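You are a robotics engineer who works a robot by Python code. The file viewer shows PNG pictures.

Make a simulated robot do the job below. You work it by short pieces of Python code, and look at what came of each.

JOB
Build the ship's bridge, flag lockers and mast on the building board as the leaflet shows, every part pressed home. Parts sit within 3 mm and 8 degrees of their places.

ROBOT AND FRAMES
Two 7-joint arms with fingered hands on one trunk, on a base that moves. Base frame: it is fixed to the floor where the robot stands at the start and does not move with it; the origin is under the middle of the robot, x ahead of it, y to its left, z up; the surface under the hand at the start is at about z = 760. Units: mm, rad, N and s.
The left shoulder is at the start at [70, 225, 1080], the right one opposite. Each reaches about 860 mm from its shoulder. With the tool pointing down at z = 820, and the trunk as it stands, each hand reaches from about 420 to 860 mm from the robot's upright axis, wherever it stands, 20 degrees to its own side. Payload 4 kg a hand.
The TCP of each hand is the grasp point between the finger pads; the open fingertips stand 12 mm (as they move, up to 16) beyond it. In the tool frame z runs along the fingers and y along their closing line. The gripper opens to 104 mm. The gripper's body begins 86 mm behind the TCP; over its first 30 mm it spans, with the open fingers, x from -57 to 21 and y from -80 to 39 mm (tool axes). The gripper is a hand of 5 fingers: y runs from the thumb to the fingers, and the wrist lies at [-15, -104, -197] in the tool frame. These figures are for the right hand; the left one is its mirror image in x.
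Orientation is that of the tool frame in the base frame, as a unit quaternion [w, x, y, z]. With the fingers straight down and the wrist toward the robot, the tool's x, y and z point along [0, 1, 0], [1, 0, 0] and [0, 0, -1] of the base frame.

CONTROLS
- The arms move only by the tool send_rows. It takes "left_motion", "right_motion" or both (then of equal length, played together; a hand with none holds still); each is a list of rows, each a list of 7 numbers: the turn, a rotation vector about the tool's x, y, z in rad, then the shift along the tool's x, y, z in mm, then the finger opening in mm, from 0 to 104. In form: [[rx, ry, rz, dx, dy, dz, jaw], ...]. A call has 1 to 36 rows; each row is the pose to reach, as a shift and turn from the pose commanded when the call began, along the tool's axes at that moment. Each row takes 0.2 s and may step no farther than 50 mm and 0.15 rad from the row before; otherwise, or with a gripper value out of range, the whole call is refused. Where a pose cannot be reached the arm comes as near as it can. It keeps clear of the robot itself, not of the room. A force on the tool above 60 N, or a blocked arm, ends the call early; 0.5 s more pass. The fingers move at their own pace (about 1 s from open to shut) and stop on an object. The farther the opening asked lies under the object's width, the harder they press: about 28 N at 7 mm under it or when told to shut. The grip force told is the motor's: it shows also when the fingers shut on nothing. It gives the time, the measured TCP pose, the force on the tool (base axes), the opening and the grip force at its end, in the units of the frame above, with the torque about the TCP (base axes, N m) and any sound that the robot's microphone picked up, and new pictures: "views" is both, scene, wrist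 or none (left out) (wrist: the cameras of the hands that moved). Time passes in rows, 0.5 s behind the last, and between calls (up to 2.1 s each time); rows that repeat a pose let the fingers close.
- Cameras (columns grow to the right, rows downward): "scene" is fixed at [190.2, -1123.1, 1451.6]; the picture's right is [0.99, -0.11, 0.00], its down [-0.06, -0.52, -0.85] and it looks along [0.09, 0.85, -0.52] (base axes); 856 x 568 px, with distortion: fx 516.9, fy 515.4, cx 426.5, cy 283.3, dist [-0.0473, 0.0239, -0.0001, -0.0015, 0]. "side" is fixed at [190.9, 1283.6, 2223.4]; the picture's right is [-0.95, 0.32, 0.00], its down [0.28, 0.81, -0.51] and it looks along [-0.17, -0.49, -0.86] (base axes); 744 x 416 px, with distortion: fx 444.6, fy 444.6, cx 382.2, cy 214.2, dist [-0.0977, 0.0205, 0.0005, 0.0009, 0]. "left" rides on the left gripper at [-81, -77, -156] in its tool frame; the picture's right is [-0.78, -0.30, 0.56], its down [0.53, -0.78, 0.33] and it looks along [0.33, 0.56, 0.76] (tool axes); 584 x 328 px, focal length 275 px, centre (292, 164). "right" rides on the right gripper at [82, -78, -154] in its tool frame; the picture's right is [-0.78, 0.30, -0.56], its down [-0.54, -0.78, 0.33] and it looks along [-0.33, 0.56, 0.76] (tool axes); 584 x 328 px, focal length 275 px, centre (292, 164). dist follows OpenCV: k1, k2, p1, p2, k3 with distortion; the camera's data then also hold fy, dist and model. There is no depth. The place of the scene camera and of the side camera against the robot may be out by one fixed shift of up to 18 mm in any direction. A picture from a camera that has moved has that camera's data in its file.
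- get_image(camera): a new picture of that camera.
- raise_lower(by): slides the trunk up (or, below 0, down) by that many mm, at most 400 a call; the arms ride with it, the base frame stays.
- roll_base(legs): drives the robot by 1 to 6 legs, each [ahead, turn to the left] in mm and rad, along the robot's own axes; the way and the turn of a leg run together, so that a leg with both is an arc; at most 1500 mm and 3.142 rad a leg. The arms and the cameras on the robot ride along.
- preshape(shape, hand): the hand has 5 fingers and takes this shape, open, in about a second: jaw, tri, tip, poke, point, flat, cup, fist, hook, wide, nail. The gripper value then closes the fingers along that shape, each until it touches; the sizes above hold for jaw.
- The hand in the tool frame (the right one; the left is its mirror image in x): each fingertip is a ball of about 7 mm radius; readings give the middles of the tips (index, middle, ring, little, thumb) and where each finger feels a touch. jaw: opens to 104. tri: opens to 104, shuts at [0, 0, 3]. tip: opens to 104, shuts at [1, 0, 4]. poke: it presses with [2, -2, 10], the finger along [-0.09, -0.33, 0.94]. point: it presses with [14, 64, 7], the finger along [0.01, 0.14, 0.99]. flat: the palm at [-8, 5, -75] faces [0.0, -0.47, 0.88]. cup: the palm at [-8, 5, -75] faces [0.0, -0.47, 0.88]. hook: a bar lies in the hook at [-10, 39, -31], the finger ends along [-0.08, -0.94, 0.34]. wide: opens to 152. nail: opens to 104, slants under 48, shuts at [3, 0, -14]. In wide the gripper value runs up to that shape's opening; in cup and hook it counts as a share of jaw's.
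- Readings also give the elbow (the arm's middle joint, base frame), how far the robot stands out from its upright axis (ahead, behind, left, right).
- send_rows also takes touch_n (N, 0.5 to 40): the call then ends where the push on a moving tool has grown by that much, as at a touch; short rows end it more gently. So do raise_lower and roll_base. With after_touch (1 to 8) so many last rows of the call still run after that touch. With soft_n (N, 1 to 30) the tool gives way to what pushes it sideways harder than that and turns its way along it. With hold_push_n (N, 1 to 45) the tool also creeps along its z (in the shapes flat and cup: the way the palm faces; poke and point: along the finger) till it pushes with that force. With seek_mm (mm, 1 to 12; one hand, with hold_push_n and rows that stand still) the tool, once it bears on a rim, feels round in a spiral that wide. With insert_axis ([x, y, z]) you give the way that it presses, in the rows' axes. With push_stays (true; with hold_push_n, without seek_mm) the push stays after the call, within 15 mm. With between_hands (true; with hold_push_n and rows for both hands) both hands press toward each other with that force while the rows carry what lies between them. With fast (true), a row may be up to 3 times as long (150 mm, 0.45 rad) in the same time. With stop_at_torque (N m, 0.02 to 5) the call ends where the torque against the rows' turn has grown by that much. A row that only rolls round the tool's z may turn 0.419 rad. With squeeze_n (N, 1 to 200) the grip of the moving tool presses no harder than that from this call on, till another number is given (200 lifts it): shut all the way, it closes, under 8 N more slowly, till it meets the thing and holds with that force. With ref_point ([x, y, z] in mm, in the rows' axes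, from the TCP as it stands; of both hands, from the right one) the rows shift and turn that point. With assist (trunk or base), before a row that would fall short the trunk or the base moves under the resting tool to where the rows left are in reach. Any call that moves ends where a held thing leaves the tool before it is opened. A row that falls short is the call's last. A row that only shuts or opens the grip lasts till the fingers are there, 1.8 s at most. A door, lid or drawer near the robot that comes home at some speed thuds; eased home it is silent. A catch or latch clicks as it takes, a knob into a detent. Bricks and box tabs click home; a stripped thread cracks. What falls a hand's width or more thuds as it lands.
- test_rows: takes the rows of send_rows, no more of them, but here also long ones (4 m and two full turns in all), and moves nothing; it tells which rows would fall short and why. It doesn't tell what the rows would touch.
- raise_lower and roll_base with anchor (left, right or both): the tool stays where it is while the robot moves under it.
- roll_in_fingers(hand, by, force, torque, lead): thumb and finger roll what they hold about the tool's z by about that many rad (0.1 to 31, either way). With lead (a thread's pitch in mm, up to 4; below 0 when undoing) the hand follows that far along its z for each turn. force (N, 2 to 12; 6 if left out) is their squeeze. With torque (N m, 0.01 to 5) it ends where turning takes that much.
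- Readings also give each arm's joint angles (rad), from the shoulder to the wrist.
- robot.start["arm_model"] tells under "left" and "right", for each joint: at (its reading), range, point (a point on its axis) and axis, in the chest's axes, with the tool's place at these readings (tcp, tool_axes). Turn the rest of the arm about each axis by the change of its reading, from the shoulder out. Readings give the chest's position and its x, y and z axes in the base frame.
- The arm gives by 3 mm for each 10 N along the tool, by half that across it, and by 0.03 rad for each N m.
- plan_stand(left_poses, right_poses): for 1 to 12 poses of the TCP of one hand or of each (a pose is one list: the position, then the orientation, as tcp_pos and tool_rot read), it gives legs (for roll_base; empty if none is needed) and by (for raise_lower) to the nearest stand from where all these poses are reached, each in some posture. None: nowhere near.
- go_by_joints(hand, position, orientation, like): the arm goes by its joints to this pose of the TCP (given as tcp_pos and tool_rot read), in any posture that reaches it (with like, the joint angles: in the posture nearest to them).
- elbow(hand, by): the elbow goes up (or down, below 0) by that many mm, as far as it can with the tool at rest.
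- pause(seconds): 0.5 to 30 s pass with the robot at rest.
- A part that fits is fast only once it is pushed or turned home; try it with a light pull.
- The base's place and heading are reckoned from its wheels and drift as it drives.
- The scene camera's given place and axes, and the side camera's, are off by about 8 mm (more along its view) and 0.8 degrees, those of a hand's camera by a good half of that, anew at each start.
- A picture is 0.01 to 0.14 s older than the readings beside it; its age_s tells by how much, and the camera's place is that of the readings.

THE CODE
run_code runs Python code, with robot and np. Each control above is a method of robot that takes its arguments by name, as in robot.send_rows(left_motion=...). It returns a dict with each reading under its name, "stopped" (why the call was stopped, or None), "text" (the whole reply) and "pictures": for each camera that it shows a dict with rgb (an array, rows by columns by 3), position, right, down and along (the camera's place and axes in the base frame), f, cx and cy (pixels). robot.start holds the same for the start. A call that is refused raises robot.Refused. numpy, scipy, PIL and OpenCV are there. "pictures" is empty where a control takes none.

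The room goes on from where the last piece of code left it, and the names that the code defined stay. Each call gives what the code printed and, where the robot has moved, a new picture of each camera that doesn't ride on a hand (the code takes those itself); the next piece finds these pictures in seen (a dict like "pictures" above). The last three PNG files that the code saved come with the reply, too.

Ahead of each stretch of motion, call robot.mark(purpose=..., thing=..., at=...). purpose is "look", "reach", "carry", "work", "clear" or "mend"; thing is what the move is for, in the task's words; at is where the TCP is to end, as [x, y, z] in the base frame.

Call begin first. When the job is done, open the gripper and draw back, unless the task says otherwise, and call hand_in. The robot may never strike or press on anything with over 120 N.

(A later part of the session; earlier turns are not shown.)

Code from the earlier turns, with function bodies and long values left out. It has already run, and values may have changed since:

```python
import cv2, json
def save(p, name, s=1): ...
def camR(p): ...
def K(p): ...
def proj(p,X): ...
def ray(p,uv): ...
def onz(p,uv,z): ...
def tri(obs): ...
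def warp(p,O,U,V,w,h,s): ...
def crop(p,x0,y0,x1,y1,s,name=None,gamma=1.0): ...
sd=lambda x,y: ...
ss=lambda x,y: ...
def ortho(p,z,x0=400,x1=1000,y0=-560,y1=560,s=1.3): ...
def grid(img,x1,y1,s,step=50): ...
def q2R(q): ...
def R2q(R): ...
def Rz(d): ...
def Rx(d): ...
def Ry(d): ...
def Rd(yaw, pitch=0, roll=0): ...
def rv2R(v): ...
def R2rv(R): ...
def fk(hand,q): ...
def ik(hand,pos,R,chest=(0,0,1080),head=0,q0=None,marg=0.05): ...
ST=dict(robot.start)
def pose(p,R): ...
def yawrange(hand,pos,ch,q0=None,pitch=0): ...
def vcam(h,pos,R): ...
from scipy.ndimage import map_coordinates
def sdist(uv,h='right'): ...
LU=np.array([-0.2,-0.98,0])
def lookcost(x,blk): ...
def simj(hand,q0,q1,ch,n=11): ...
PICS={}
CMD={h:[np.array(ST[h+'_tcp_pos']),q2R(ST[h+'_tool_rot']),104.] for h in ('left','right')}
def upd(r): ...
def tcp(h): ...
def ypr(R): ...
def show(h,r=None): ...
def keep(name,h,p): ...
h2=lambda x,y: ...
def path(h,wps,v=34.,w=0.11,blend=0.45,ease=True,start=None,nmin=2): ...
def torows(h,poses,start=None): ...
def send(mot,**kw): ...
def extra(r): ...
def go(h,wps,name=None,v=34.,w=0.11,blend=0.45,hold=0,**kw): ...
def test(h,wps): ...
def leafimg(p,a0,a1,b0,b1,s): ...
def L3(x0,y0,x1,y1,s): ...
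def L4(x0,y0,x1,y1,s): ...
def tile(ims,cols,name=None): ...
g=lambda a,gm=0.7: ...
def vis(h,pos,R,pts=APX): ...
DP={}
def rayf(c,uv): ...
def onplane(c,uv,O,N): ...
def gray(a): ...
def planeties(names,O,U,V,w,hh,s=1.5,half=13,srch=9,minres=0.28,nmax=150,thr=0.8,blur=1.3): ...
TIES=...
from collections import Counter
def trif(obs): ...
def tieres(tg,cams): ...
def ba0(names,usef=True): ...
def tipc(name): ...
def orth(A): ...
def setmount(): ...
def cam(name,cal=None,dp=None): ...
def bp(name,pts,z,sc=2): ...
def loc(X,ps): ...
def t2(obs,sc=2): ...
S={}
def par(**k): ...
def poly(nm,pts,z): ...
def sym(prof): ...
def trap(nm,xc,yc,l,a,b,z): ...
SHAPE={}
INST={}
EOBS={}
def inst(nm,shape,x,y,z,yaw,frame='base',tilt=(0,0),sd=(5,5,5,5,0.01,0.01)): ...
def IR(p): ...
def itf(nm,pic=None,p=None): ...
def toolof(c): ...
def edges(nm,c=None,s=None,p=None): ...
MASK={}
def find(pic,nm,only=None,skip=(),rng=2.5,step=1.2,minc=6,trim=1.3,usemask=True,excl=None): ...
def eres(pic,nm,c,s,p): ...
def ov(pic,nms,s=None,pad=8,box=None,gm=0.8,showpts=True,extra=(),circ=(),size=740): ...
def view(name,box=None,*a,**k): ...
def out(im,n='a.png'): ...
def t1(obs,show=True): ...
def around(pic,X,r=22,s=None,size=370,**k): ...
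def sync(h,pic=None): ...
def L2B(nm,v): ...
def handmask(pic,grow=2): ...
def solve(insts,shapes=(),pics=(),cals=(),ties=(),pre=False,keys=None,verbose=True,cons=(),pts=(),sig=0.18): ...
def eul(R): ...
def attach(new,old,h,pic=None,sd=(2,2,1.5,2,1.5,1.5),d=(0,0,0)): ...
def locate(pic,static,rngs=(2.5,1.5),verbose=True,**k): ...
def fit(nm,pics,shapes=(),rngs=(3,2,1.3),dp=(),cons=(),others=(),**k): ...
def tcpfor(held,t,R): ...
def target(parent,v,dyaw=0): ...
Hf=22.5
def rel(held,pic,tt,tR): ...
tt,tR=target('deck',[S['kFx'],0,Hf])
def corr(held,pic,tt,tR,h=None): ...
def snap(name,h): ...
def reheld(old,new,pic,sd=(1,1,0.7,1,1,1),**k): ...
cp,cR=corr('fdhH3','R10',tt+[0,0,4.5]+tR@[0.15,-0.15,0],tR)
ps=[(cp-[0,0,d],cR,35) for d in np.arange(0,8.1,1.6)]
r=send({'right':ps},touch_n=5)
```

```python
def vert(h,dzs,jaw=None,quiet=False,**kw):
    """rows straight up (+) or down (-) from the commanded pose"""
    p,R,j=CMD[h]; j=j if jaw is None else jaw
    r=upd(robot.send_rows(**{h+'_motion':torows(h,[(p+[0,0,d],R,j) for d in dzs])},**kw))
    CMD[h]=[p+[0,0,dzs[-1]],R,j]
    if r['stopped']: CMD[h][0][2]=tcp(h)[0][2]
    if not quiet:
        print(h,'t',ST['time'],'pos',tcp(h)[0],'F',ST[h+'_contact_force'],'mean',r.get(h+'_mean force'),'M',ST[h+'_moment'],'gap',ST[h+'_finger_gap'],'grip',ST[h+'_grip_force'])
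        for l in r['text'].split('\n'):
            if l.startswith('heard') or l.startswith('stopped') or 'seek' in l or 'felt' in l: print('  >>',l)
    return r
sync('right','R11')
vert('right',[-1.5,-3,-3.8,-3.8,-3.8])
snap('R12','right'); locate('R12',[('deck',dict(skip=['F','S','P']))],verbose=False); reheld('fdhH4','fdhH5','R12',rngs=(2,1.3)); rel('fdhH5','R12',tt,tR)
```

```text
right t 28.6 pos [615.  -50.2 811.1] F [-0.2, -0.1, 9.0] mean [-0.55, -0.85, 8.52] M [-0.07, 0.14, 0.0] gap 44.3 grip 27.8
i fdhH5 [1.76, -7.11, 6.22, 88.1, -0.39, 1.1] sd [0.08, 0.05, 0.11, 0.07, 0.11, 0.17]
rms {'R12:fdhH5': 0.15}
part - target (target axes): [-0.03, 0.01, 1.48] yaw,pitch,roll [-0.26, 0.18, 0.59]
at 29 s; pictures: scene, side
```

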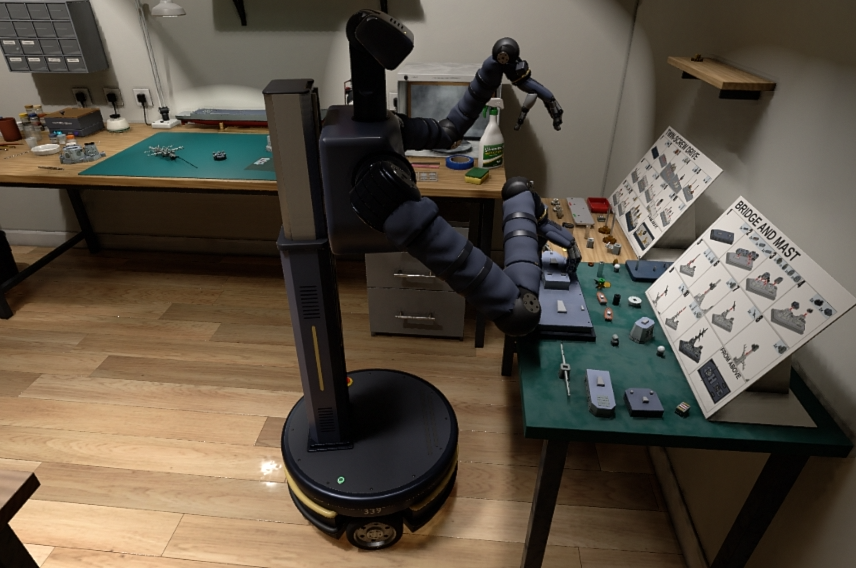

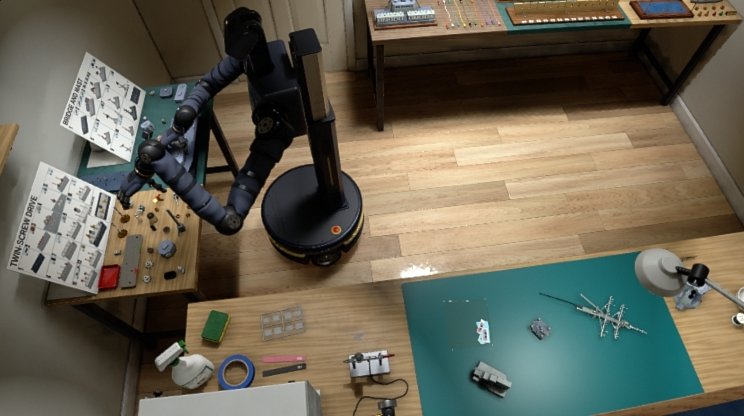

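```python
vert('right',[3,6.0,6.0,6.0])
snap('R13','right'); locate('R13',[('deck',dict(skip=['F','S','P']))],verbose=False); reheld('fdhH5','fdhH6','R13',rngs=(2,1.3)); rel('fdhH6','R13',tt,tR)
```

```text
right t 29.5 pos [614.8 -50.3 811.6] F [2.4, -1.2, -3.2] mean [2.51, -0.24, -3.48] M [-0.03, 0.07, 0.03] gap 44.7 grip 28.5
i fdhH6 [1.92, -6.89, 5.6, 87.97, -0.43, 0.88] sd [0.08, 0.04, 0.11, 0.07, 0.11, 0.17]
rms {'R13:fdhH6': 0.16}
part - target (target axes): [-0.06, 1.12, 3.1] yaw,pitch,roll [-0.22, 0.29, 0.6]
at 30 s; pictures: scene, side
```

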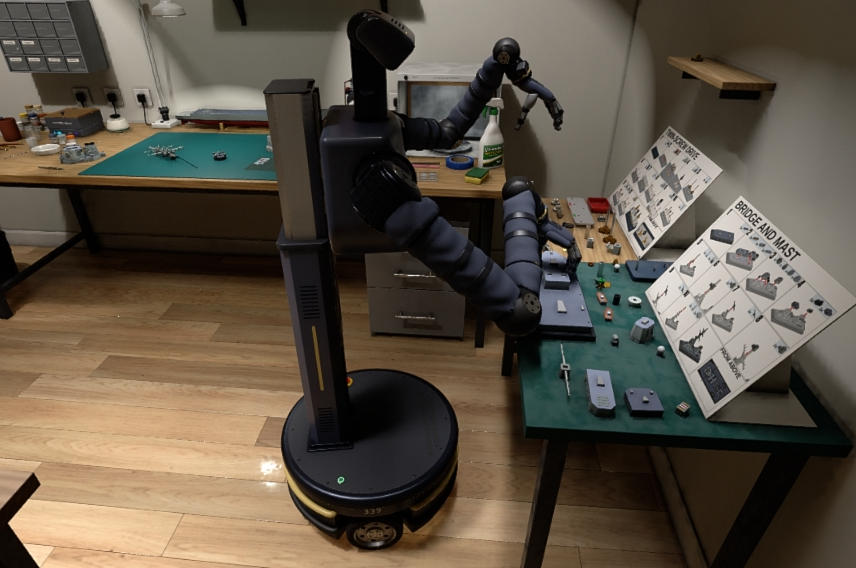

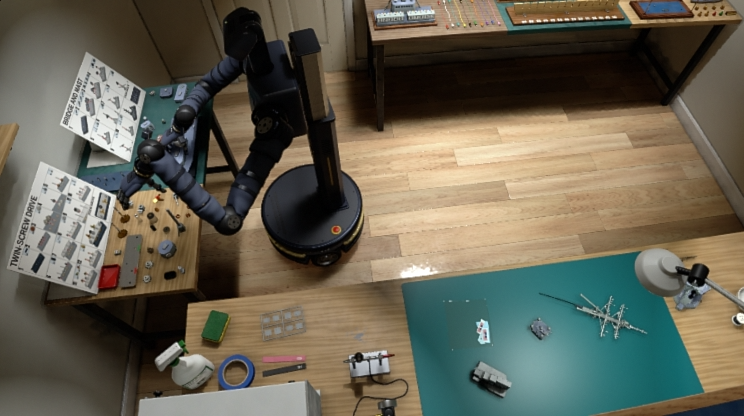

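```python
for n in ['R10','R11','R12','R13']: print(n,np.round(DP[n],2).tolist(),toolof(cam(n))[0],ypr(toolof(cam(n))[1]),PICS[n]['tp'],ypr(PICS[n]['tR']),PICS[n]['position'])
def shift(a,b,box):
    x0,y0,x1,y1=box; A=gray(PICS[a]['rgb']); B=gray(PICS[b]['rgb'])
    W=np.float32([[1,0,x0],[0,1,y0]]); _,W=cv2.findTransformECC(A[y0:y1,x0:x1],B,W,cv2.MOTION_TRANSLATION,(3,100,1e-5),None,3); return np.round(W[:,2]-[x0,y0],2).tolist()
for nm,box in dict(leaf=(400,10,500,100),yard=(5,30,100,90),deckbow=(110,180,160,220),board=(60,210,110,250),part=(205,140,240,175),keyA=(385,270,410,310),radome=(240,10,300,90)).items():
    print(nm,shift('R11','R12',box),shift('R12','R13',box))
out(np.concatenate([view(n,(100,90,420,328),3) for n in ['R12','R13']],0))
```

```text
R10 [-1.73, 0.21, 0.46, 0.26, -0.74, 0.45] [617.1 -50.1 817. ] [-8.8  0.5 -0.5] [616.7 -49.6 816.4] [-8.9  0.4 -0.5] [550.8  46.4 970.5]
R11 [-0.66, -0.26, 0.91, 1.1, -0.36, 0.25] [616.3 -50.5 811.7] [-9.3  0.3 -0.6] [615.  -50.2 811.4] [-9.4  0.3 -0.5] [552.1  46.4 965.2]
R12 [-0.65, -0.31, 0.28, 1.03, -0.41, 0.21] [616.4 -50.4 811.2] [-9.4  0.5 -0.6] [615.  -50.2 811.1] [-9.4  0.5 -0.5] [552.   47.1 964. ]
R13 [-1.2, -0.62, 1.67, -0.12, -0.29, 1.82] [615.  -50.5 813.5] [-9.2  0.3 -0.7] [614.8 -50.3 811.6] [-9.3  0.2 -0.6] [551.9  46.9 965.1]
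leaf [-0.5, 0.12] [0.47, 0.07]
yard [-0.19, 0.09] [0.4, -0.56]
deckbow [0.12, 0.04] [-0.14, -0.53]
board [-0.09, 0.27] [0.06, -0.92]
part [0.26, -0.13] [-0.3, -0.11]
keyA [0.29, 0.28] [-0.24, -0.4]
radome [-0.23, 0.26] [0.23, -0.38]
at 30 s; pictures: a.png
```

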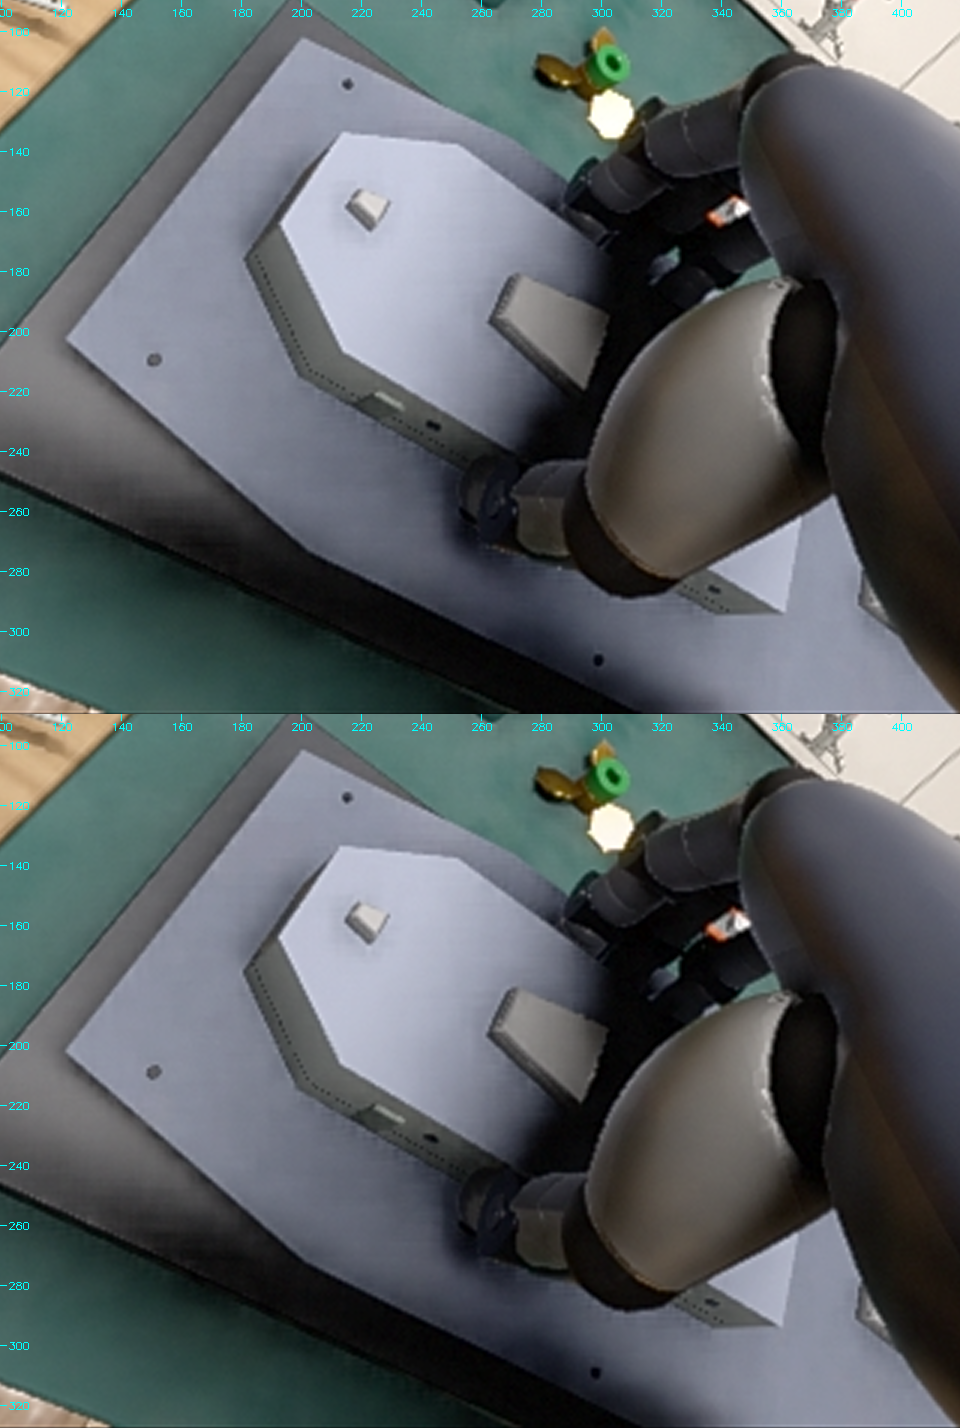

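```python
def trunk(by,**k):
    z0=ST['chest position'][2]; r=upd(robot.raise_lower(by=by,**k))
    for h in CMD:
        if k.get('anchor') not in (h,'both'): CMD[h][0]=CMD[h][0]+[0,0,by]
    print('chest',ST['chest position'],r['stopped']); return r
p,R,_=CMD['right']
robot.mark(purpose='clear',thing='forward deckhouse',at=(p+[0,0,70]).tolist())
r=send({'right':[(p-[0,0,1.5],R,50),(p-[0,0,1.5],R,74),(p-[0,0,1.5],R,74)]}); show('right'); extra(r)
trunk(75); show('right'); print(ST['right_elbow'])
snap('R14','right'); snap('L3','left')
t,R=target('deck',[S['kFx'],0,24]); inst('fdh','fdh',*t,INST['deck']['p'][3],sd=(1,1,1.5,.5,.1,.1))
out(view('R14',None,2.4,lines=list(edges('fdh').values())+list(edges('deck').values())))
```

```text
right t 31.2 pos [614.8 -49.1 809.9] ypr [-9.3  0.5 -0.4] F [-0.3, 0.6, 0.2] M [0.02, 0.01, 0.0] gap 77.0 grip 0.1 stopped None
   q [0.827, 0.337, -1.045, 2.087, 0.293, -1.963, 1.258] chest [139.1, -0.1, 1077.8]
  >> right joints allow a turn about the tool's z of: [1.396, -4.363]
chest [140.0, -0.5, 1152.8] None
right t 32.7 pos [616.1 -50.7 885.3] ypr [-9.3  0.5 -0.5] F [0.1, 0.0, -0.5] M [0.0, 0.02, -0.01] gap 76.9 grip 0.1 stopped None
   q [0.829, 0.337, -1.049, 2.086, 0.295, -1.962, 1.262] chest [140.0, -0.5, 1152.8]
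[447.6, -320.0, 946.8]
at 33 s; pictures: scene, side, a.png
```

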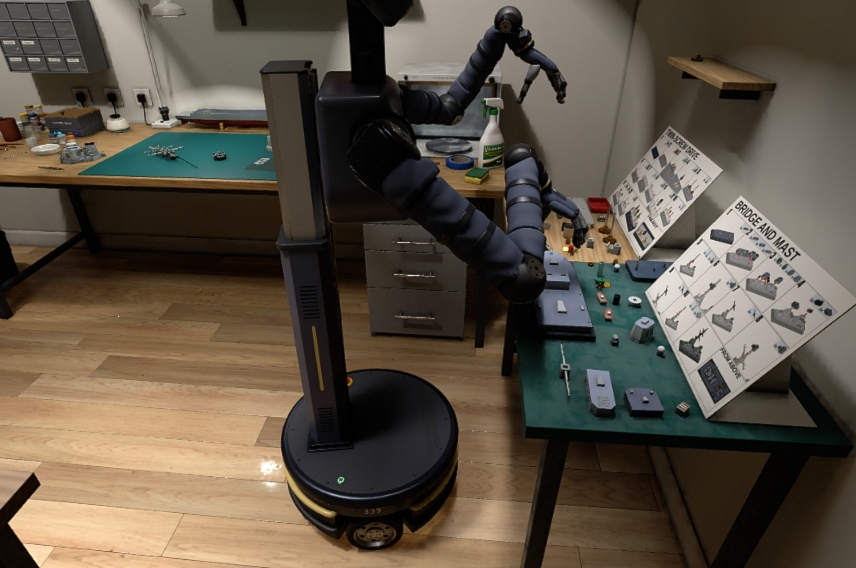

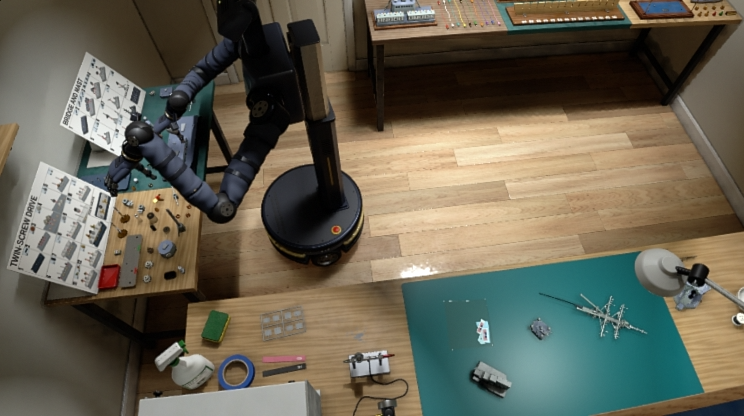

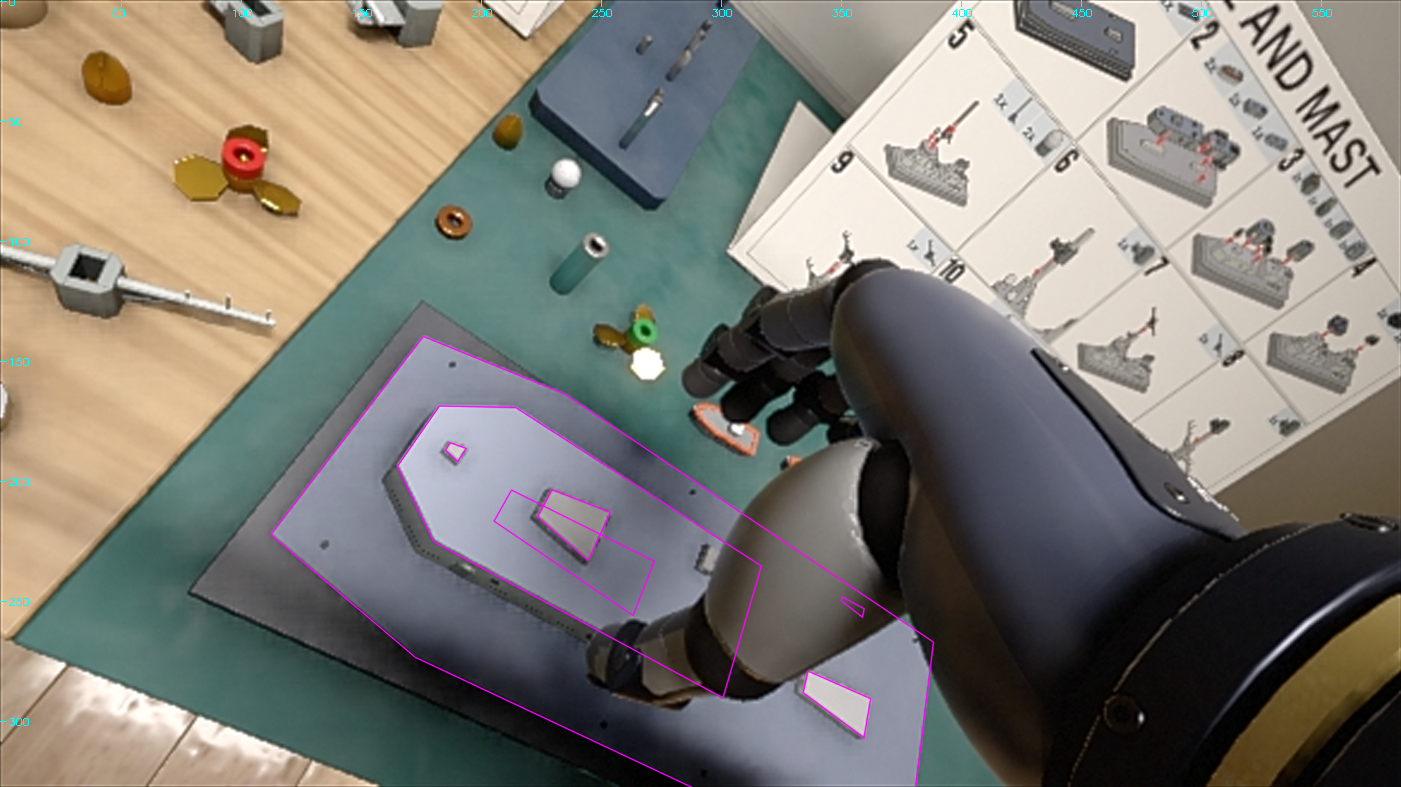

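```python
par(bL=326,bW=135,bH=-20)
_deck=SHAPE['deck']
SHAPE['deck']=lambda s:{**_deck(s),**poly('b',sym([(-s['bL']/2,s['bW']/2),(s['bL']/2,s['bW']/2)]),s['bH'])}
def planeties(names,O,U,V,w,hh,s=1.5,half=13,srch=5,minres=0.28,nmax=150,thr=0.85,blur=1.3,excl=None):
    ims={};oks={};res={}
    for n in names: ims[n],oks[n],res[n]=planeview(n,O,U,V,w,hh,s,half,minres,blur)
    best=np.argmax([res[n]*oks[n] for n in names],0); T=[]; REF=[]
    hs=int(half*s); sr=int(srch*s)
    for k,n in enumerate(names):
        m=((best==k)&(oks[n]>0)).astype(np.uint8)
        pts=cv2.goodFeaturesToTrack(ims[n],nmax,0.05,12*s,mask=m,blockSize=15)
        if pts is None: continue
        for x,y in pts.reshape(-1,2).astype(int):
            tpl=ims[n][y-hs:y+hs+1,x-hs:x+hs+1]; ob={n:proj(cam(n),O+U*x/s+V*y/s)[0]}
            for n2 in names:
                if n2==n or not oks[n2][y,x]: continue
                d=ncc(ims[n2],tpl,x,y,hs,sr,thr)
                if d is not None: ob[n2]=proj(cam(n2),O+U*(x+d[0])/s+V*(y+d[1])/s)[0]
            if len(ob)>1: T.append(ob); REF.append((x,y,tpl.copy()))
    return T,dict(REF=REF,args=(O,U,V,w,hh,s,half,minres,blur),hs=hs,sr=sr,thr=thr)
def planeview(n,O,U,V,w,hh,s,half,minres,blur):
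    c=cam(n); im=cv2.GaussianBlur(gray(warp(c,O,U,V,w,hh,s)),(0,0),blur)
    gx,gy=np.meshgrid(np.arange(0,int(w*s),3)/s,np.arange(0,int(hh*s),3)/s); X=np.array(O)+gx.reshape(-1,1)*U+gy.reshape(-1,1)*V
    uv=proj(c,X); fr=((X-c['position'])@c['along'])>30
    J=np.stack([proj(c,X+U)-uv,proj(c,X+V)-uv],2); det=np.abs(J[:,0,0]*J[:,1,1]-J[:,0,1]*J[:,1,0]); smin=det/np.sqrt((J**2).sum((1,2))/1.3)
    ins=(uv[:,0]>2)&(uv[:,0]<581)&(uv[:,1]>2)&(uv[:,1]<325)
    fre=(map_coordinates(MASK[n],[np.clip(uv[:,1],0,327),np.clip(uv[:,0],0,583)],order=0)==0) if n in MASK else sdist(uv,c['hand'])>2
    up=lambda a:np.repeat(np.repeat(a.reshape(gx.shape),3,0),3,1)[:im.shape[0],:im.shape[1]]
    ok=cv2.erode(up(ins&fre&fr&(smin>minres)).astype(np.uint8),np.ones((2*int(half*s)+1,)*2,np.uint8),borderValue=0)
    return im,ok,up(smin)
def ncc(im,tpl,x,y,hs,sr,thr):
    big=cv2.copyMakeBorder(im,sr,sr,sr,sr,cv2.BORDER_REPLICATE)[y-hs:y+hs+2*sr+1,x-hs:x+hs+2*sr+1]
    cc=cv2.matchTemplate(big,tpl,cv2.TM_CCOEFF_NORMED); j,i=np.unravel_index(cc.argmax(),cc.shape)
    if cc[j,i]<thr or min(i,j)==0 or max(i,j)==2*sr: return None
    gx=(cc[j,i+1]-cc[j,i-1])/2; gy=(cc[j+1,i]-cc[j-1,i])/2
    Hs=np.array([[cc[j,i+1]+cc[j,i-1]-2*cc[j,i],(cc[j+1,i+1]+cc[j-1,i-1]-cc[j+1,i-1]-cc[j-1,i+1])/4],[0,cc[j+1,i]+cc[j-1,i]-2*cc[j,i]]]); Hs[1,0]=Hs[0,1]
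    ev=np.linalg.eigvalsh(-Hs)
    if ev[0]<0.15*ev[1]: return None
    return np.array([i-sr,j-sr])-np.linalg.solve(Hs,[gx,gy])
def tieplane(tg):
    N=np.cross(tg['U'],tg['V']); N=N+tg['U']*tg['p'][0]/1000+tg['V']*tg['p'][1]/1000; N/=np.linalg.norm(N); return tg['O']+N*tg['p'][2],N
def tiepts(tg):
    O,N=tieplane(tg); Xs=[]
    for t in tg['T']:
        a=[onplane(cam(n),uv,O,N) for n,uv in t.items()]; w=np.array([1/b[1][0]**2 for b in a]); Xs.append((np.array([b[0][0] for b in a])*w[:,None]).sum(0)/w.sum())
    tg['X']=np.array(Xs)
O,N=tieplane(TIES['leaf']); LU=LU-N*(LU@N); LU/=np.linalg.norm(LU); LV=np.cross(N,LU); LN=N
LBL=onplane(cam('R2'),[h2(207,439)],O,N)[0][0]; print(LBL,LU*100,LV*100,LN*100)
RN=['R0','R1','R2','R3','R4','R5','R6','R7b','R8','R9','R10','R11','R14']
for n in RN:
    if n not in MASK and n not in('R0','R1','R2','R3','R4','R5','R6'): handmask(n)
T,M=planeties(RN,LBL+LU*(-3)+LV*312,LU,-LV,432,315); TIES['leaf']=dict(T=T,O=LBL+LU*210+LV*150,U=LU.copy(),V=LV.copy(),p=np.zeros(3),**M)
print(len(T),Counter(n for t in T for n in t))
for k in list(EOBS):
    if k[0] in('R12','R13') or k[1].startswith('fdhH'): del EOBS[k]
SKD={n:[] for n in RN}
for n in ['R9','R10','R11','R14']: SKD[n]=['F','S','P']
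sh=[k for k in S]
for it,rg in enumerate([2.5,1.3]):
    for n in ['R0','R1','R5','R6','R7b','R8','R9','R10','R11','R14']: find(n,'deck',rng=rg,skip=SKD[n])
    find('R14','fdh',rng=rg)
    solve(['deck','fdh0','adh0','fdh'],sh,RN,['right'],['leaf'],True,verbose=2*(it==1))
tiepts(TIES['leaf'])
print(loc(INST['fdh']['p'][:3],INST['deck']['p']))
out(ov('R14',['deck','fdh'],s=4))
tile([around(n,X,30) for X in ([705,-200,768],[716,-136,768]) for n in ['R5','R6','R7b','R8']],4,'b.png')
```

```text
[ 834.8 -120.   766.1] [-20.1 -98.    0.1] [ 49.1 -10.   86.6] [-84.8  17.4  50.1]
173 Counter({'R1': 111, 'R14': 88, 'R2': 87, 'R3': 85, 'R0': 81, 'R4': 75, 'R10': 70, 'R9': 69, 'R11': 65, 'R5': 57, 'R8': 17, 'R7b': 14, 'R6': 13})
i deck [604.42, -117.73, 794.3, 79.03, -0.21, 0.02] sd [0.33, 0.37, 0.79, 0.06, 0.03, 0.04]
i fdh0 [653.26, -355.09, 784.19, 169.8, 0.0, -0.0] sd [0.35, 0.32, 0.79, 0.07, 0.01, 0.01]
i adh0 [583.49, -450.81, 782.77, 74.87, 0.0, 0.0] sd [0.4, 0.37, 0.83, 0.08, 0.01, 0.01]
i fdh [616.58, -57.06, 817.02, 78.72, 0.01, 0.01] sd [0.36, 0.39, 0.81, 0.1, 0.1, 0.09]
d R0 [0.61, 0.04, 0.79, 0.19, 0.02, 0.74] sd [0.61, 0.53, 0.59, 0.46, 0.46, 0.32]
d R1 [0.47, 0.3, -0.18, -0.24, -0.06, -0.18] sd [0.59, 0.66, 0.51, 0.46, 0.46, 0.32]
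d R2 [-0.51, 0.02, -0.2, 0.31, 0.07, 0.21] sd [0.72, 0.73, 0.44, 0.34, 0.36, 0.32]
d R3 [0.39, 0.04, 0.47, -0.31, -0.2, 0.12] sd [0.66, 0.67, 0.42, 0.32, 0.31, 0.27]
d R4 [-0.02, 0.66, -0.33, -0.37, 0.63, -0.05] sd [0.68, 0.73, 0.49, 0.38, 0.41, 0.3]
d R5 [-0.01, 0.8, -0.66, 0.26, -0.08, 0.3] sd [0.51, 0.56, 0.38, 0.35, 0.32, 0.24]
d R6 [0.47, 1.46, -0.29, 0.07, 1.02, 0.74] sd [0.56, 0.49, 0.42, 0.31, 0.33, 0.22]
d R7b [-1.66, -0.99, 0.22, -0.22, -0.57, -1.07] sd [0.63, 0.48, 0.44, 0.32, 0.33, 0.23]
d R8 [1.52, -1.21, -0.53, 0.04, -0.62, 0.79] sd [0.64, 0.49, 0.45, 0.32, 0.33, 0.24]
d R9 [0.15, -0.35, -0.03, 0.27, 0.03, -0.8] sd [0.44, 0.42, 0.36, 0.27, 0.28, 0.24]
d R10 [-0.81, 0.12, 0.49, 0.11, -0.51, 0.13] sd [0.44, 0.42, 0.36, 0.28, 0.28, 0.24]
d R11 [-0.65, -0.03, 0.34, 0.9, -0.27, -0.41] sd [0.49, 0.44, 0.38, 0.28, 0.28, 0.25]
d R14 [0.23, -0.84, -0.03, -0.72, 0.42, -0.57] sd [0.44, 0.42, 0.35, 0.28, 0.28, 0.23]
c right [15.78, 0.96, 4.48, 7.52, 0.48, -3.87, -0.38] sd [0.65, 0.61, 0.8, 0.41, 0.52, 0.71, 0.14]
t leaf [-0.91, -0.32, 0.94] sd [0.9, 0.66, 0.59]
c pre [-1.48, -1.1, 1.02] sd [0.52, 0.65, 0.73]
dL=309.7(0.3) dW=115.7(0.1) dxm=94.8(0.2) dWb=87.5(0.1) kFx=61.7(0.1) kFl=68.0(0.2) kFa=24.0(0.1) kFb=13.8(0.2) kFh=5.3(0.1) kAx=-87.7(0.1) kAl=42.2(0.1) kAa=18.1(0.1) kAb=9.9(0.1) kAh=5.7(0.1) kBx=-86.9(1.3) kBy=46.9(0.1) kBl=16.2(2.7) kBa=4.7(0.1) kBb=2.1(0.4) kBh=4.0(0.1) fL=148.3(0.2) fW=56.1(0.1) fxm=51.5(0.1) fWb=25.4(0.1) kTx=14.1(0.1) kTl=24.0(0.1) kTa=19.9(0.1) kTb=11.1(0.1) kTh=5.8(0.1) kCx=61.9(0.1) kCl=5.4(0.1) kCa=5.4(0.2) kCb=3.0(0.2) kCh=4.6(0.1) aL=102.7(0.2) aW=41.8(0.1) axm=-39.8(0.2) aWb=22.6(0.4) kUx=16.1(0.1) kUl=20.0(0.1) kUa=11.8(0.1) kUb=6.3(0.1) kUh=5.1(0.2) bL=328.1(0.3) bW=134.8(0.1) bH=-19.0(0.1) 
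rms {'R0:deck': 0.13, 'R1:deck': 0.07, 'R5:deck': 0.21, 'R6:deck': 0.1, 'R5:fdh0': 0.06, 'R6:fdh0': 0.09, 'R1:fdh0': 0.09, 'R5:adh0': 0.07, 'R6:adh0': 0.09, 'R7b:deck': 0.1, 'R7b:fdh0': 0.21, 'R7b:adh0': 0.23, 'R8:deck': 0.09, 'R8:adh0': 0.12, 'R9:deck': 0.05, 'R10:deck': 0.05, 'R11:deck': 0.05, 'R14:deck': 0.05, 'R14:fdh': 0.09}
[[61.9 -0.4 22.7]]
at 33 s; pictures: a.png, b.png
```

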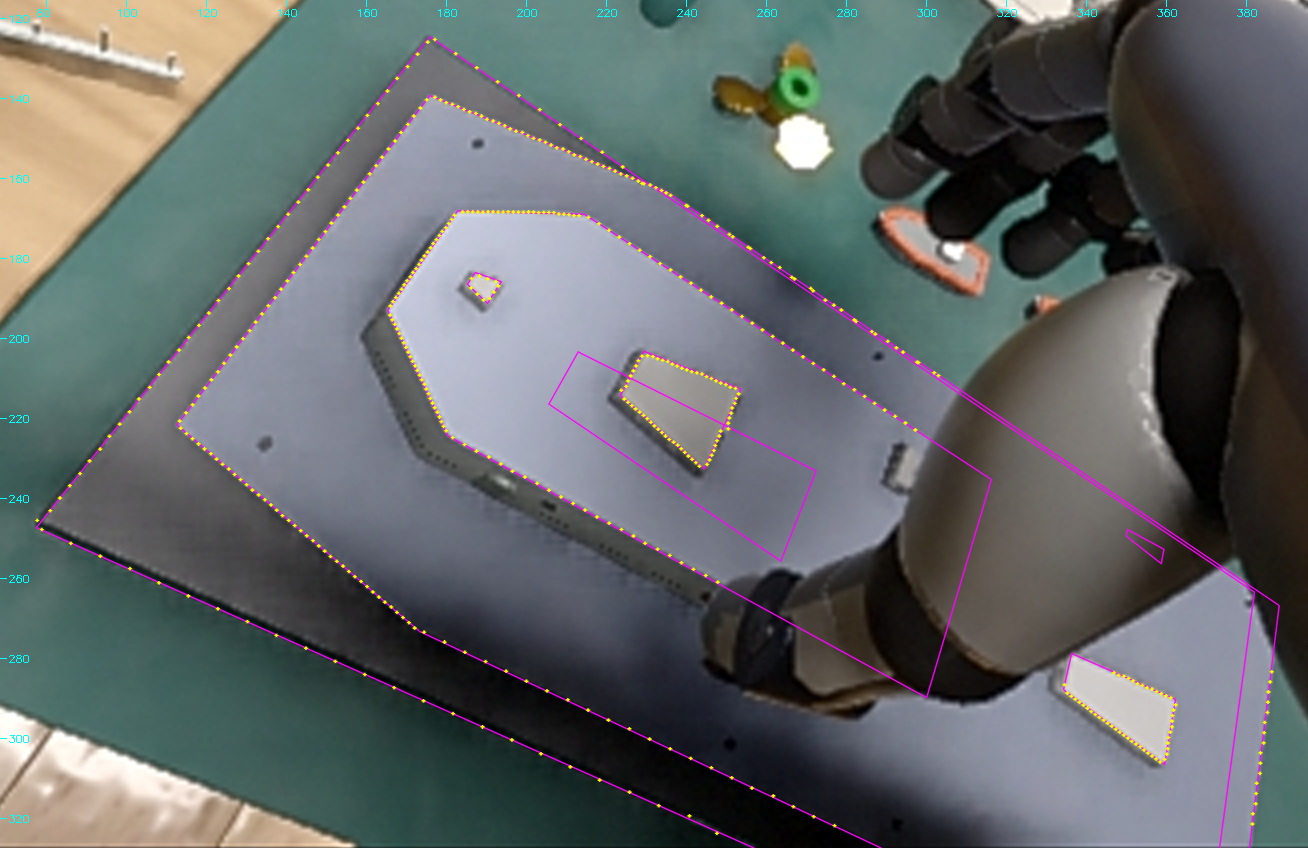

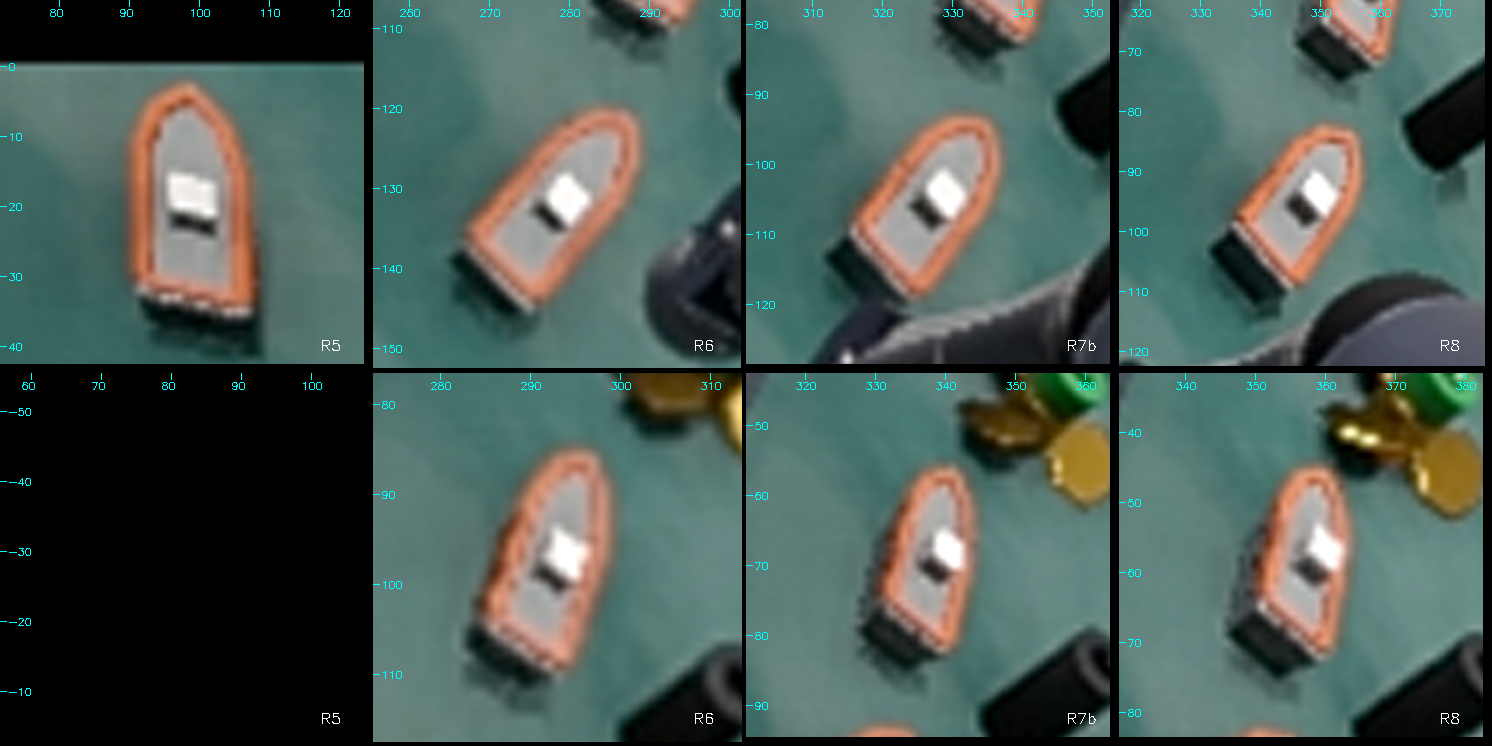

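```python
from scipy.spatial import ConvexHull
from scipy.ndimage import gaussian_filter1d
SOLID={}
def prism(pts,z0,z1,pts0=None): return np.array([(x,y,z1) for x,y in pts]+[(x,y,z0) for x,y in (pts0 or pts)],float)
def tp4(xc,yc,l,a,b): return [(xc-l/2,yc+a/2),(xc+l/2,yc+b/2),(xc+l/2,yc-b/2),(xc-l/2,yc-a/2)]
SOLID['deck']=lambda s:[prism(sym([(-s['dL']/2,s['dW']/2),(s['dxm'],s['dW']/2),(s['dL']/2,s['dWb']/2)]),s['bH'],0)]
SOLID['fdh']=lambda s:[prism(sym([(-s['fL']/2,s['fW']/2),(s['fxm'],s['fW']/2),(s['fL']/2,s['fWb']/2)]),-23,0,sym([(-s['fL']/2-1,s['fW']/2+1),(s['fxm'],s['fW']/2+1),(s['fL']/2+1,s['fWb']/2+.5)]))]
SOLID['adh']=lambda s:[prism(sym([(-s['aL']/2,s['aWb']/2),(s['axm'],s['aW']/2),(s['aL']/2,s['aW']/2)]),-22,0,sym([(-s['aL']/2-1,s['aWb']/2+.5),(s['axm'],s['aW']/2+1),(s['aL']/2+1,s['aW']/2+1)]))]
PRESENT=['deck','fdh','adh0']
for n in PICS: PICS[n]['present']=['deck','fdh0','adh0']
for n in ['R8','R9','R10','R11','R12','R13']: PICS[n]['present']=['deck','adh0',{'R8':'fdhH','R9':'fdhH2','R10':'fdhH3'}.get(n,'fdhH4')]
for n in ['R14','L3']: PICS[n]['present']=list(PRESENT)
def hulls(pic,c,also=()):
    H=[]
    for nm in dict.fromkeys(list(PICS[pic].get('present',[]))+list(also)):
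        if INST[nm]['shape'] not in SOLID: continue
        t,R=itf(nm,c if INST[nm]['frame']==c['hand'] else None)
        for V in SOLID[INST[nm]['shape']](S): H.append(ConvexHull(V@R.T+t).equations)
    return H
def hidden(H,C,X):
    hid=np.zeros(len(X),bool)
    for E in H:
        dX=X@E[:,:3].T+E[:,3]; m=np.where(dX.max(1)<2.0,-0.35,1.2)[:,None]
        a=(C@E[:,:3].T+E[:,3])[None,:]-m; b=dX-m
        with np.errstate(divide='ignore',invalid='ignore'): t=a/(a-b)
        t0=np.where((a>0)&(b<=0),t,0).max(1); t1=np.where((a<=0)&(b>0),t,1).min(1); miss=((a>0)&(b>0)).any(1)
        L=np.linalg.norm(X-C,axis=1); hid|=(~miss)&(t0<t1)&((1-t0)*L>2.5)
    return hid
RIDGE={'o':lambda a:a[...,0]-0.5*(a[...,1]+a[...,2]),'r':lambda a:a.mean(-1),'n':lambda a:-a.mean(-1)}
def find(pic,nm,only=None,skip=(),rng=2.5,step=1.2,minc=6,trim=1.3,usemask=True,excl=None):
    c=cam(pic); img=c['rgb'].astype(np.float32); out={}; H=hulls(pic,c,[nm])
    skip=list(skip)+list(PICS[pic].get('skip',{}).get(INST[nm]['shape'],[]))
    for k,(a,b) in edges(nm,c).items():
        if k[0]=='_': continue
        if only and not any(k.startswith(o) for o in only): continue
        if any(k.startswith(o) for o in skip): continue
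        if min((a-c['position'])@c['along'],(b-c['position'])@c['along'])<30:
            da,db=(a-c['position'])@c['along'],(b-c['position'])@c['along']
            if max(da,db)<40: continue
            m_=a+(b-a)*(30-da)/(db-da); a,b=(m_,b) if da<30 else (a,m_)
        A,B=proj(c,[a,b]); L=np.linalg.norm(B-A); tr=0.4 if k[0]=='c' else trim
        if L<2*tr+0.1: continue
        d=(B-A)/L; n=np.array([-d[1],d[0]]); m=int(min(max((L-2*tr)/step,1),50))
        ss_=np.linspace(tr/L,1-tr/L,m) if m>1 else np.array([.5]); X=a+ss_[:,None]*(b-a); pts=proj(c,X)
        ok=(pts[:,0]>3)&(pts[:,0]<580)&(pts[:,1]>3)&(pts[:,1]<324)
        if pic in MASK and usemask: ok&=map_coordinates(MASK[pic],[pts[:,1],pts[:,0]],order=0,mode='nearest')==0
        elif usemask: ok&=sdist(pts,c['hand'])>0
        if excl is not None: ok&=~excl(pts)
        if k[0] not in RIDGE: ok&=~hidden(H,c['position'],X)
        pts=pts[ok]
        if not len(pts): continue
        o=np.arange(-rng-2.6,rng+2.61,0.1); pr=0
        for e in (-0.6,0,0.6):
            X=pts[:,None,:]+o[None,:,None]*n+e*d
            pr=pr+cv2.remap(img,X[...,0].astype(np.float32),X[...,1].astype(np.float32),cv2.INTER_CUBIC)/3
        if k[0] in RIDGE:
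            v=RIDGE[k[0]](pr); G=gaussian_filter1d(v,9,axis=1,mode='nearest'); G=(G-G.min(1,keepdims=True))[:,20:-20]; oo=o[20:-20]
        else:
            G=np.linalg.norm(pr[:,10:]-pr[:,:-10],axis=2); G=gaussian_filter1d(G,2,axis=1,mode='nearest')[:,20:-20]; oo=o[25:-25]
        pk=np.zeros_like(G); pk[:,1:-1]=(G[:,1:-1]>=G[:,2:])&(G[:,1:-1]>G[:,:-2])
        sc=G*pk*np.exp(-0.5*(oo/(rng*0.8))**2); j=sc.argmax(1); good=sc.max(1)>minc
        if good.any(): out[k]=(pts+oo[j][:,None]*n)[good]
    EOBS[(pic,nm)]=out; return out
for n in ['R9','R10','R11','R14']: PICS[n]['skip']={'deck':['F']}
par(tL=40,tW=13,tx1=3,tx2=12,tW2=10,cnx=-4,cnl=6.5,cnw=6.5,cnh=4)
def boat(s):
    pr=[(-s['tL']/2,s['tW']/2),(s['tx1'],s['tW']/2),(s['tx2'],s['tW2']/2)]
    return {**poly('o',pr+[(s['tL']/2,0)]+[(x,-y) for x,y in pr[::-1]],0),**trap('K',s['cnx'],0,s['cnl'],s['cnw'],s['cnw'],s['cnh'])}
SHAPE['boat']=boat
SOLID['boat']=lambda s:[prism([(-21,8),(5,8),(14,5.5),(22,0),(14,-5.5),(5,-8),(-21,-8)],-10,0)]
for nm,o in dict(b2=[{'R5':(98,3.5),'R6':(286.5,121.5),'R8':(355,84)},{'R5':(99,32.5),'R6':(272,140),'R8':(342,103.5)}],b1=[{'R6':(295.5,86),'R8':(359,46),'R2':(32,292.5)},{'R6':(289.5,106),'R8':(356.5,67.5),'R2':(69,306.5)}]).items():
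    a=t1(o[0]); b=t1(o[1]); m=(a+b)/2; inst(nm,'boat',m[0],m[1],771,np.degrees(np.arctan2(*(a-b)[[1,0]])))
BS=['tL','tW','tx1','tx2','tW2','cnx','cnl','cnw','cnh']
INST['deck']['sd'][4:]=0.03
for it,rg in enumerate([2,1.5,1.2]):
    for n in ['R0','R1','R5','R6','R7b','R8']: find(n,'b2',rng=rg)
    for n in ['R0','R1','R2','R6','R7b','R8']: find(n,'b1',rng=rg)
    if it==2:
        for k in list(EOBS):
            if k[1] in('deck','fdh0','adh0','fdh'): find(*k,rng=1.3)
        solve(['deck','fdh0','adh0','fdh','b1','b2'],list(S),RN,['right'],['leaf'],True)
    else: solve(['b1','b2'],BS,verbose=False)
tiepts(TIES['leaf'])
tile([ov(n,[b],size=370,pad=5) for b,ns in (('b2',['R1','R5','R6','R8']),('b1',['R1','R2','R6','R8'])) for n in ns],4,'a.png')
```

```text
[ 711.3 -184.7  771.8] err 0.25
[ 695.7 -222.7  771.4] err 0.2
[ 715.5 -115.5  770.1] err 0.3
[ 711.9 -157.   771.1] err 0.45
i deck [604.34, -117.86, 793.97, 79.02, -0.11, 0.02] sd [0.33, 0.36, 0.76, 0.06, 0.02, 0.02]
i fdh0 [653.26, -355.15, 783.97, 169.77, 0.0, 0.0] sd [0.34, 0.32, 0.76, 0.06, 0.01, 0.01]
i adh0 [583.53, -450.83, 782.33, 74.88, 0.0, 0.0] sd [0.4, 0.37, 0.8, 0.07, 0.01, 0.01]
i fdh [616.35, -56.97, 817.34, 78.78, -0.0, -0.02] sd [0.35, 0.39, 0.79, 0.09, 0.1, 0.09]
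i b1 [714.18, -135.76, 770.05, 83.64, 0.0, -0.0] sd [0.32, 0.35, 0.79, 0.17, 0.01, 0.01]
i b2 [704.53, -202.51, 769.89, 66.6, -0.0, 0.0] sd [0.32, 0.33, 0.77, 0.17, 0.01, 0.01]
c right [15.86, 0.69, 4.76, 7.3, 0.61, -4.01, -0.1] sd [0.63, 0.57, 0.78, 0.4, 0.51, 0.69, 0.13]
t leaf [-1.29, -0.57, 0.82] sd [0.89, 0.61, 0.57]
c pre [-1.82, -1.44, 1.46] sd [0.52, 0.64, 0.72]
dL=309.9(0.3) dW=115.8(0.1) dxm=94.9(0.2) dWb=87.6(0.1) kFx=61.8(0.1) kFl=67.9(0.2) kFa=24.1(0.1) kFb=13.7(0.2) kFh=5.3(0.1) kAx=-87.7(0.1) kAl=42.3(0.1) kAa=18.1(0.1) kAb=9.9(0.1) kAh=5.6(0.1) kBx=-86.9(1.3) kBy=46.9(0.1) kBl=16.2(2.7) kBa=4.7(0.1) kBb=2.2(0.4) kBh=4.0(0.1) fL=148.4(0.2) fW=55.9(0.1) fxm=51.4(0.1) fWb=25.1(0.1) kTx=14.0(0.1) kTl=24.0(0.1) kTa=20.1(0.1) kTb=10.9(0.1) kTh=5.6(0.1) kCx=61.9(0.1) kCl=5.4(0.1) kCa=5.2(0.2) kCb=2.8(0.2) kCh=4.3(0.1) aL=102.8(0.2) aW=41.9(0.1) axm=-39.9(0.2) aWb=22.6(0.4) kUx=16.1(0.1) kUl=20.0(0.1) kUa=11.8(0.1) kUb=6.2(0.1) kUh=5.2(0.2) bL=328.4(0.3) bW=134.9(0.1) bH=-18.9(0.1) tL=40.3(0.2) tW=13.5(0.0) tx1=6.0(0.4) tx2=14.9(0.3) tW2=9.2(0.3) cnx=-5.1(0.1) cnl=7.7(0.1) cnw=6.5(0.1) cnh=4.6(0.1)
at 33 s; pictures: a.png
```

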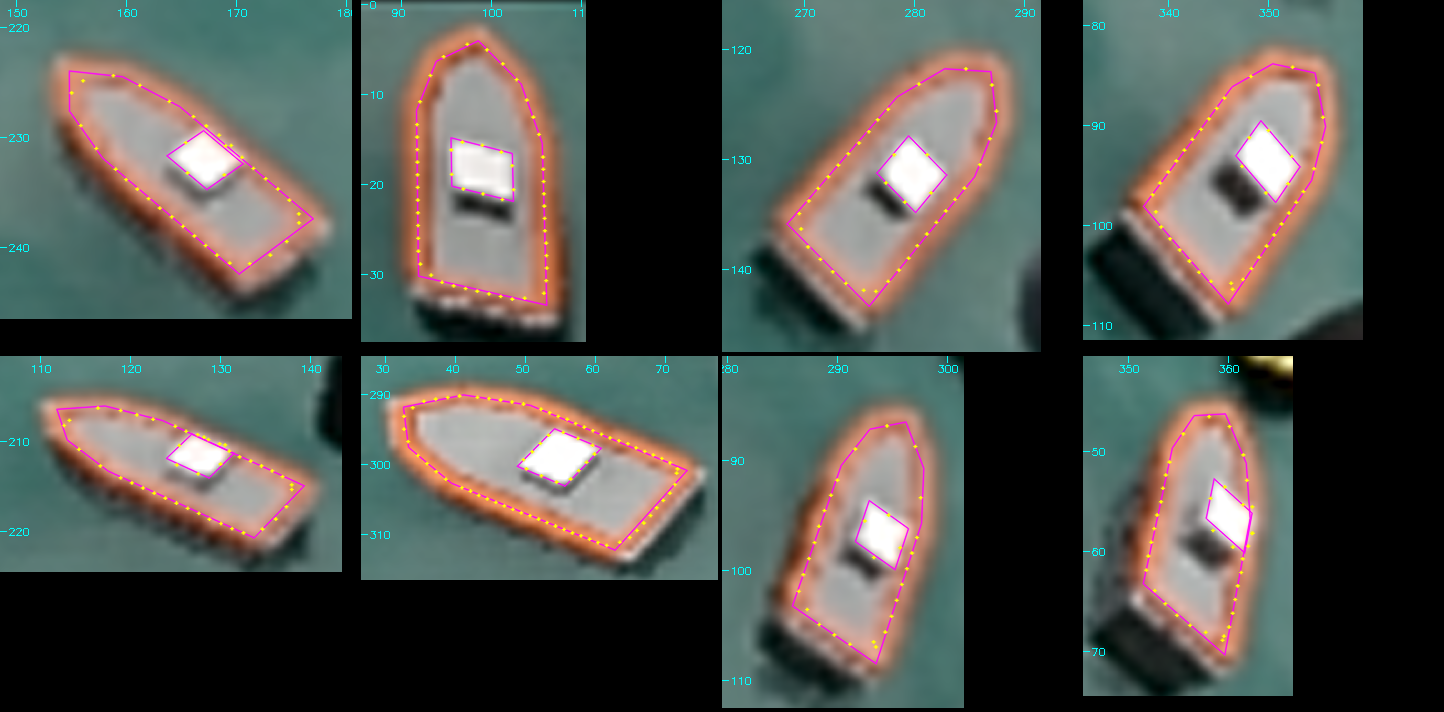

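```python
robot.mark(purpose='reach',thing='boat',at=[703,-206,774])
r=upd(robot.preshape(shape='tri',hand='right')); show('right'); print(ST['right_fingertips']); CMD['right'][2]=104
snap('R15','right'); PICS['R15']['present']=list(PRESENT)
X=t1({'R2':h2(177,548),'R1':h2(295,398),'R6':h2(627,222),'R0':h2(509,266)})
for b in('b1','b2'): print(b,loc(X,INST[b]['p']))
print('prop',t1({'R2':h2(18,517),'R1':h2(187,369),'R6':h2(630,143),'R0':h2(436,223)}))
out(view('R15',None,2.4,circ=tipc('R15')))
```

```text
right t 33.6 pos [614.7 -49.2 885.4] ypr [-9.3  0.5 -0.4] F [0.3, -0.4, -0.1] M [0.0, -0.01, 0.0] gap 97.7 grip 0.1 stopped None
   q [0.829, 0.337, -1.049, 2.087, 0.295, -1.963, 1.262] chest [139.7, -0.6, 1152.7]
[[9.2, 54.0, 3.9], [-9.0, 58.7, 3.5], [-26.0, -7.2, -51.9], [-37.3, -9.0, -56.7], [0.4, -58.8, 2.2]]
[ 744.2 -154.5  783.4] err 1.08
b1 [[-15.4 -31.9  13.3]]
b2 [[ 59.8 -17.3  13.5]]
[740.1 -72.6 776.7] err 0.86
prop [740.1 -72.6 776.7]
at 34 s; pictures: scene, side, a.png
```

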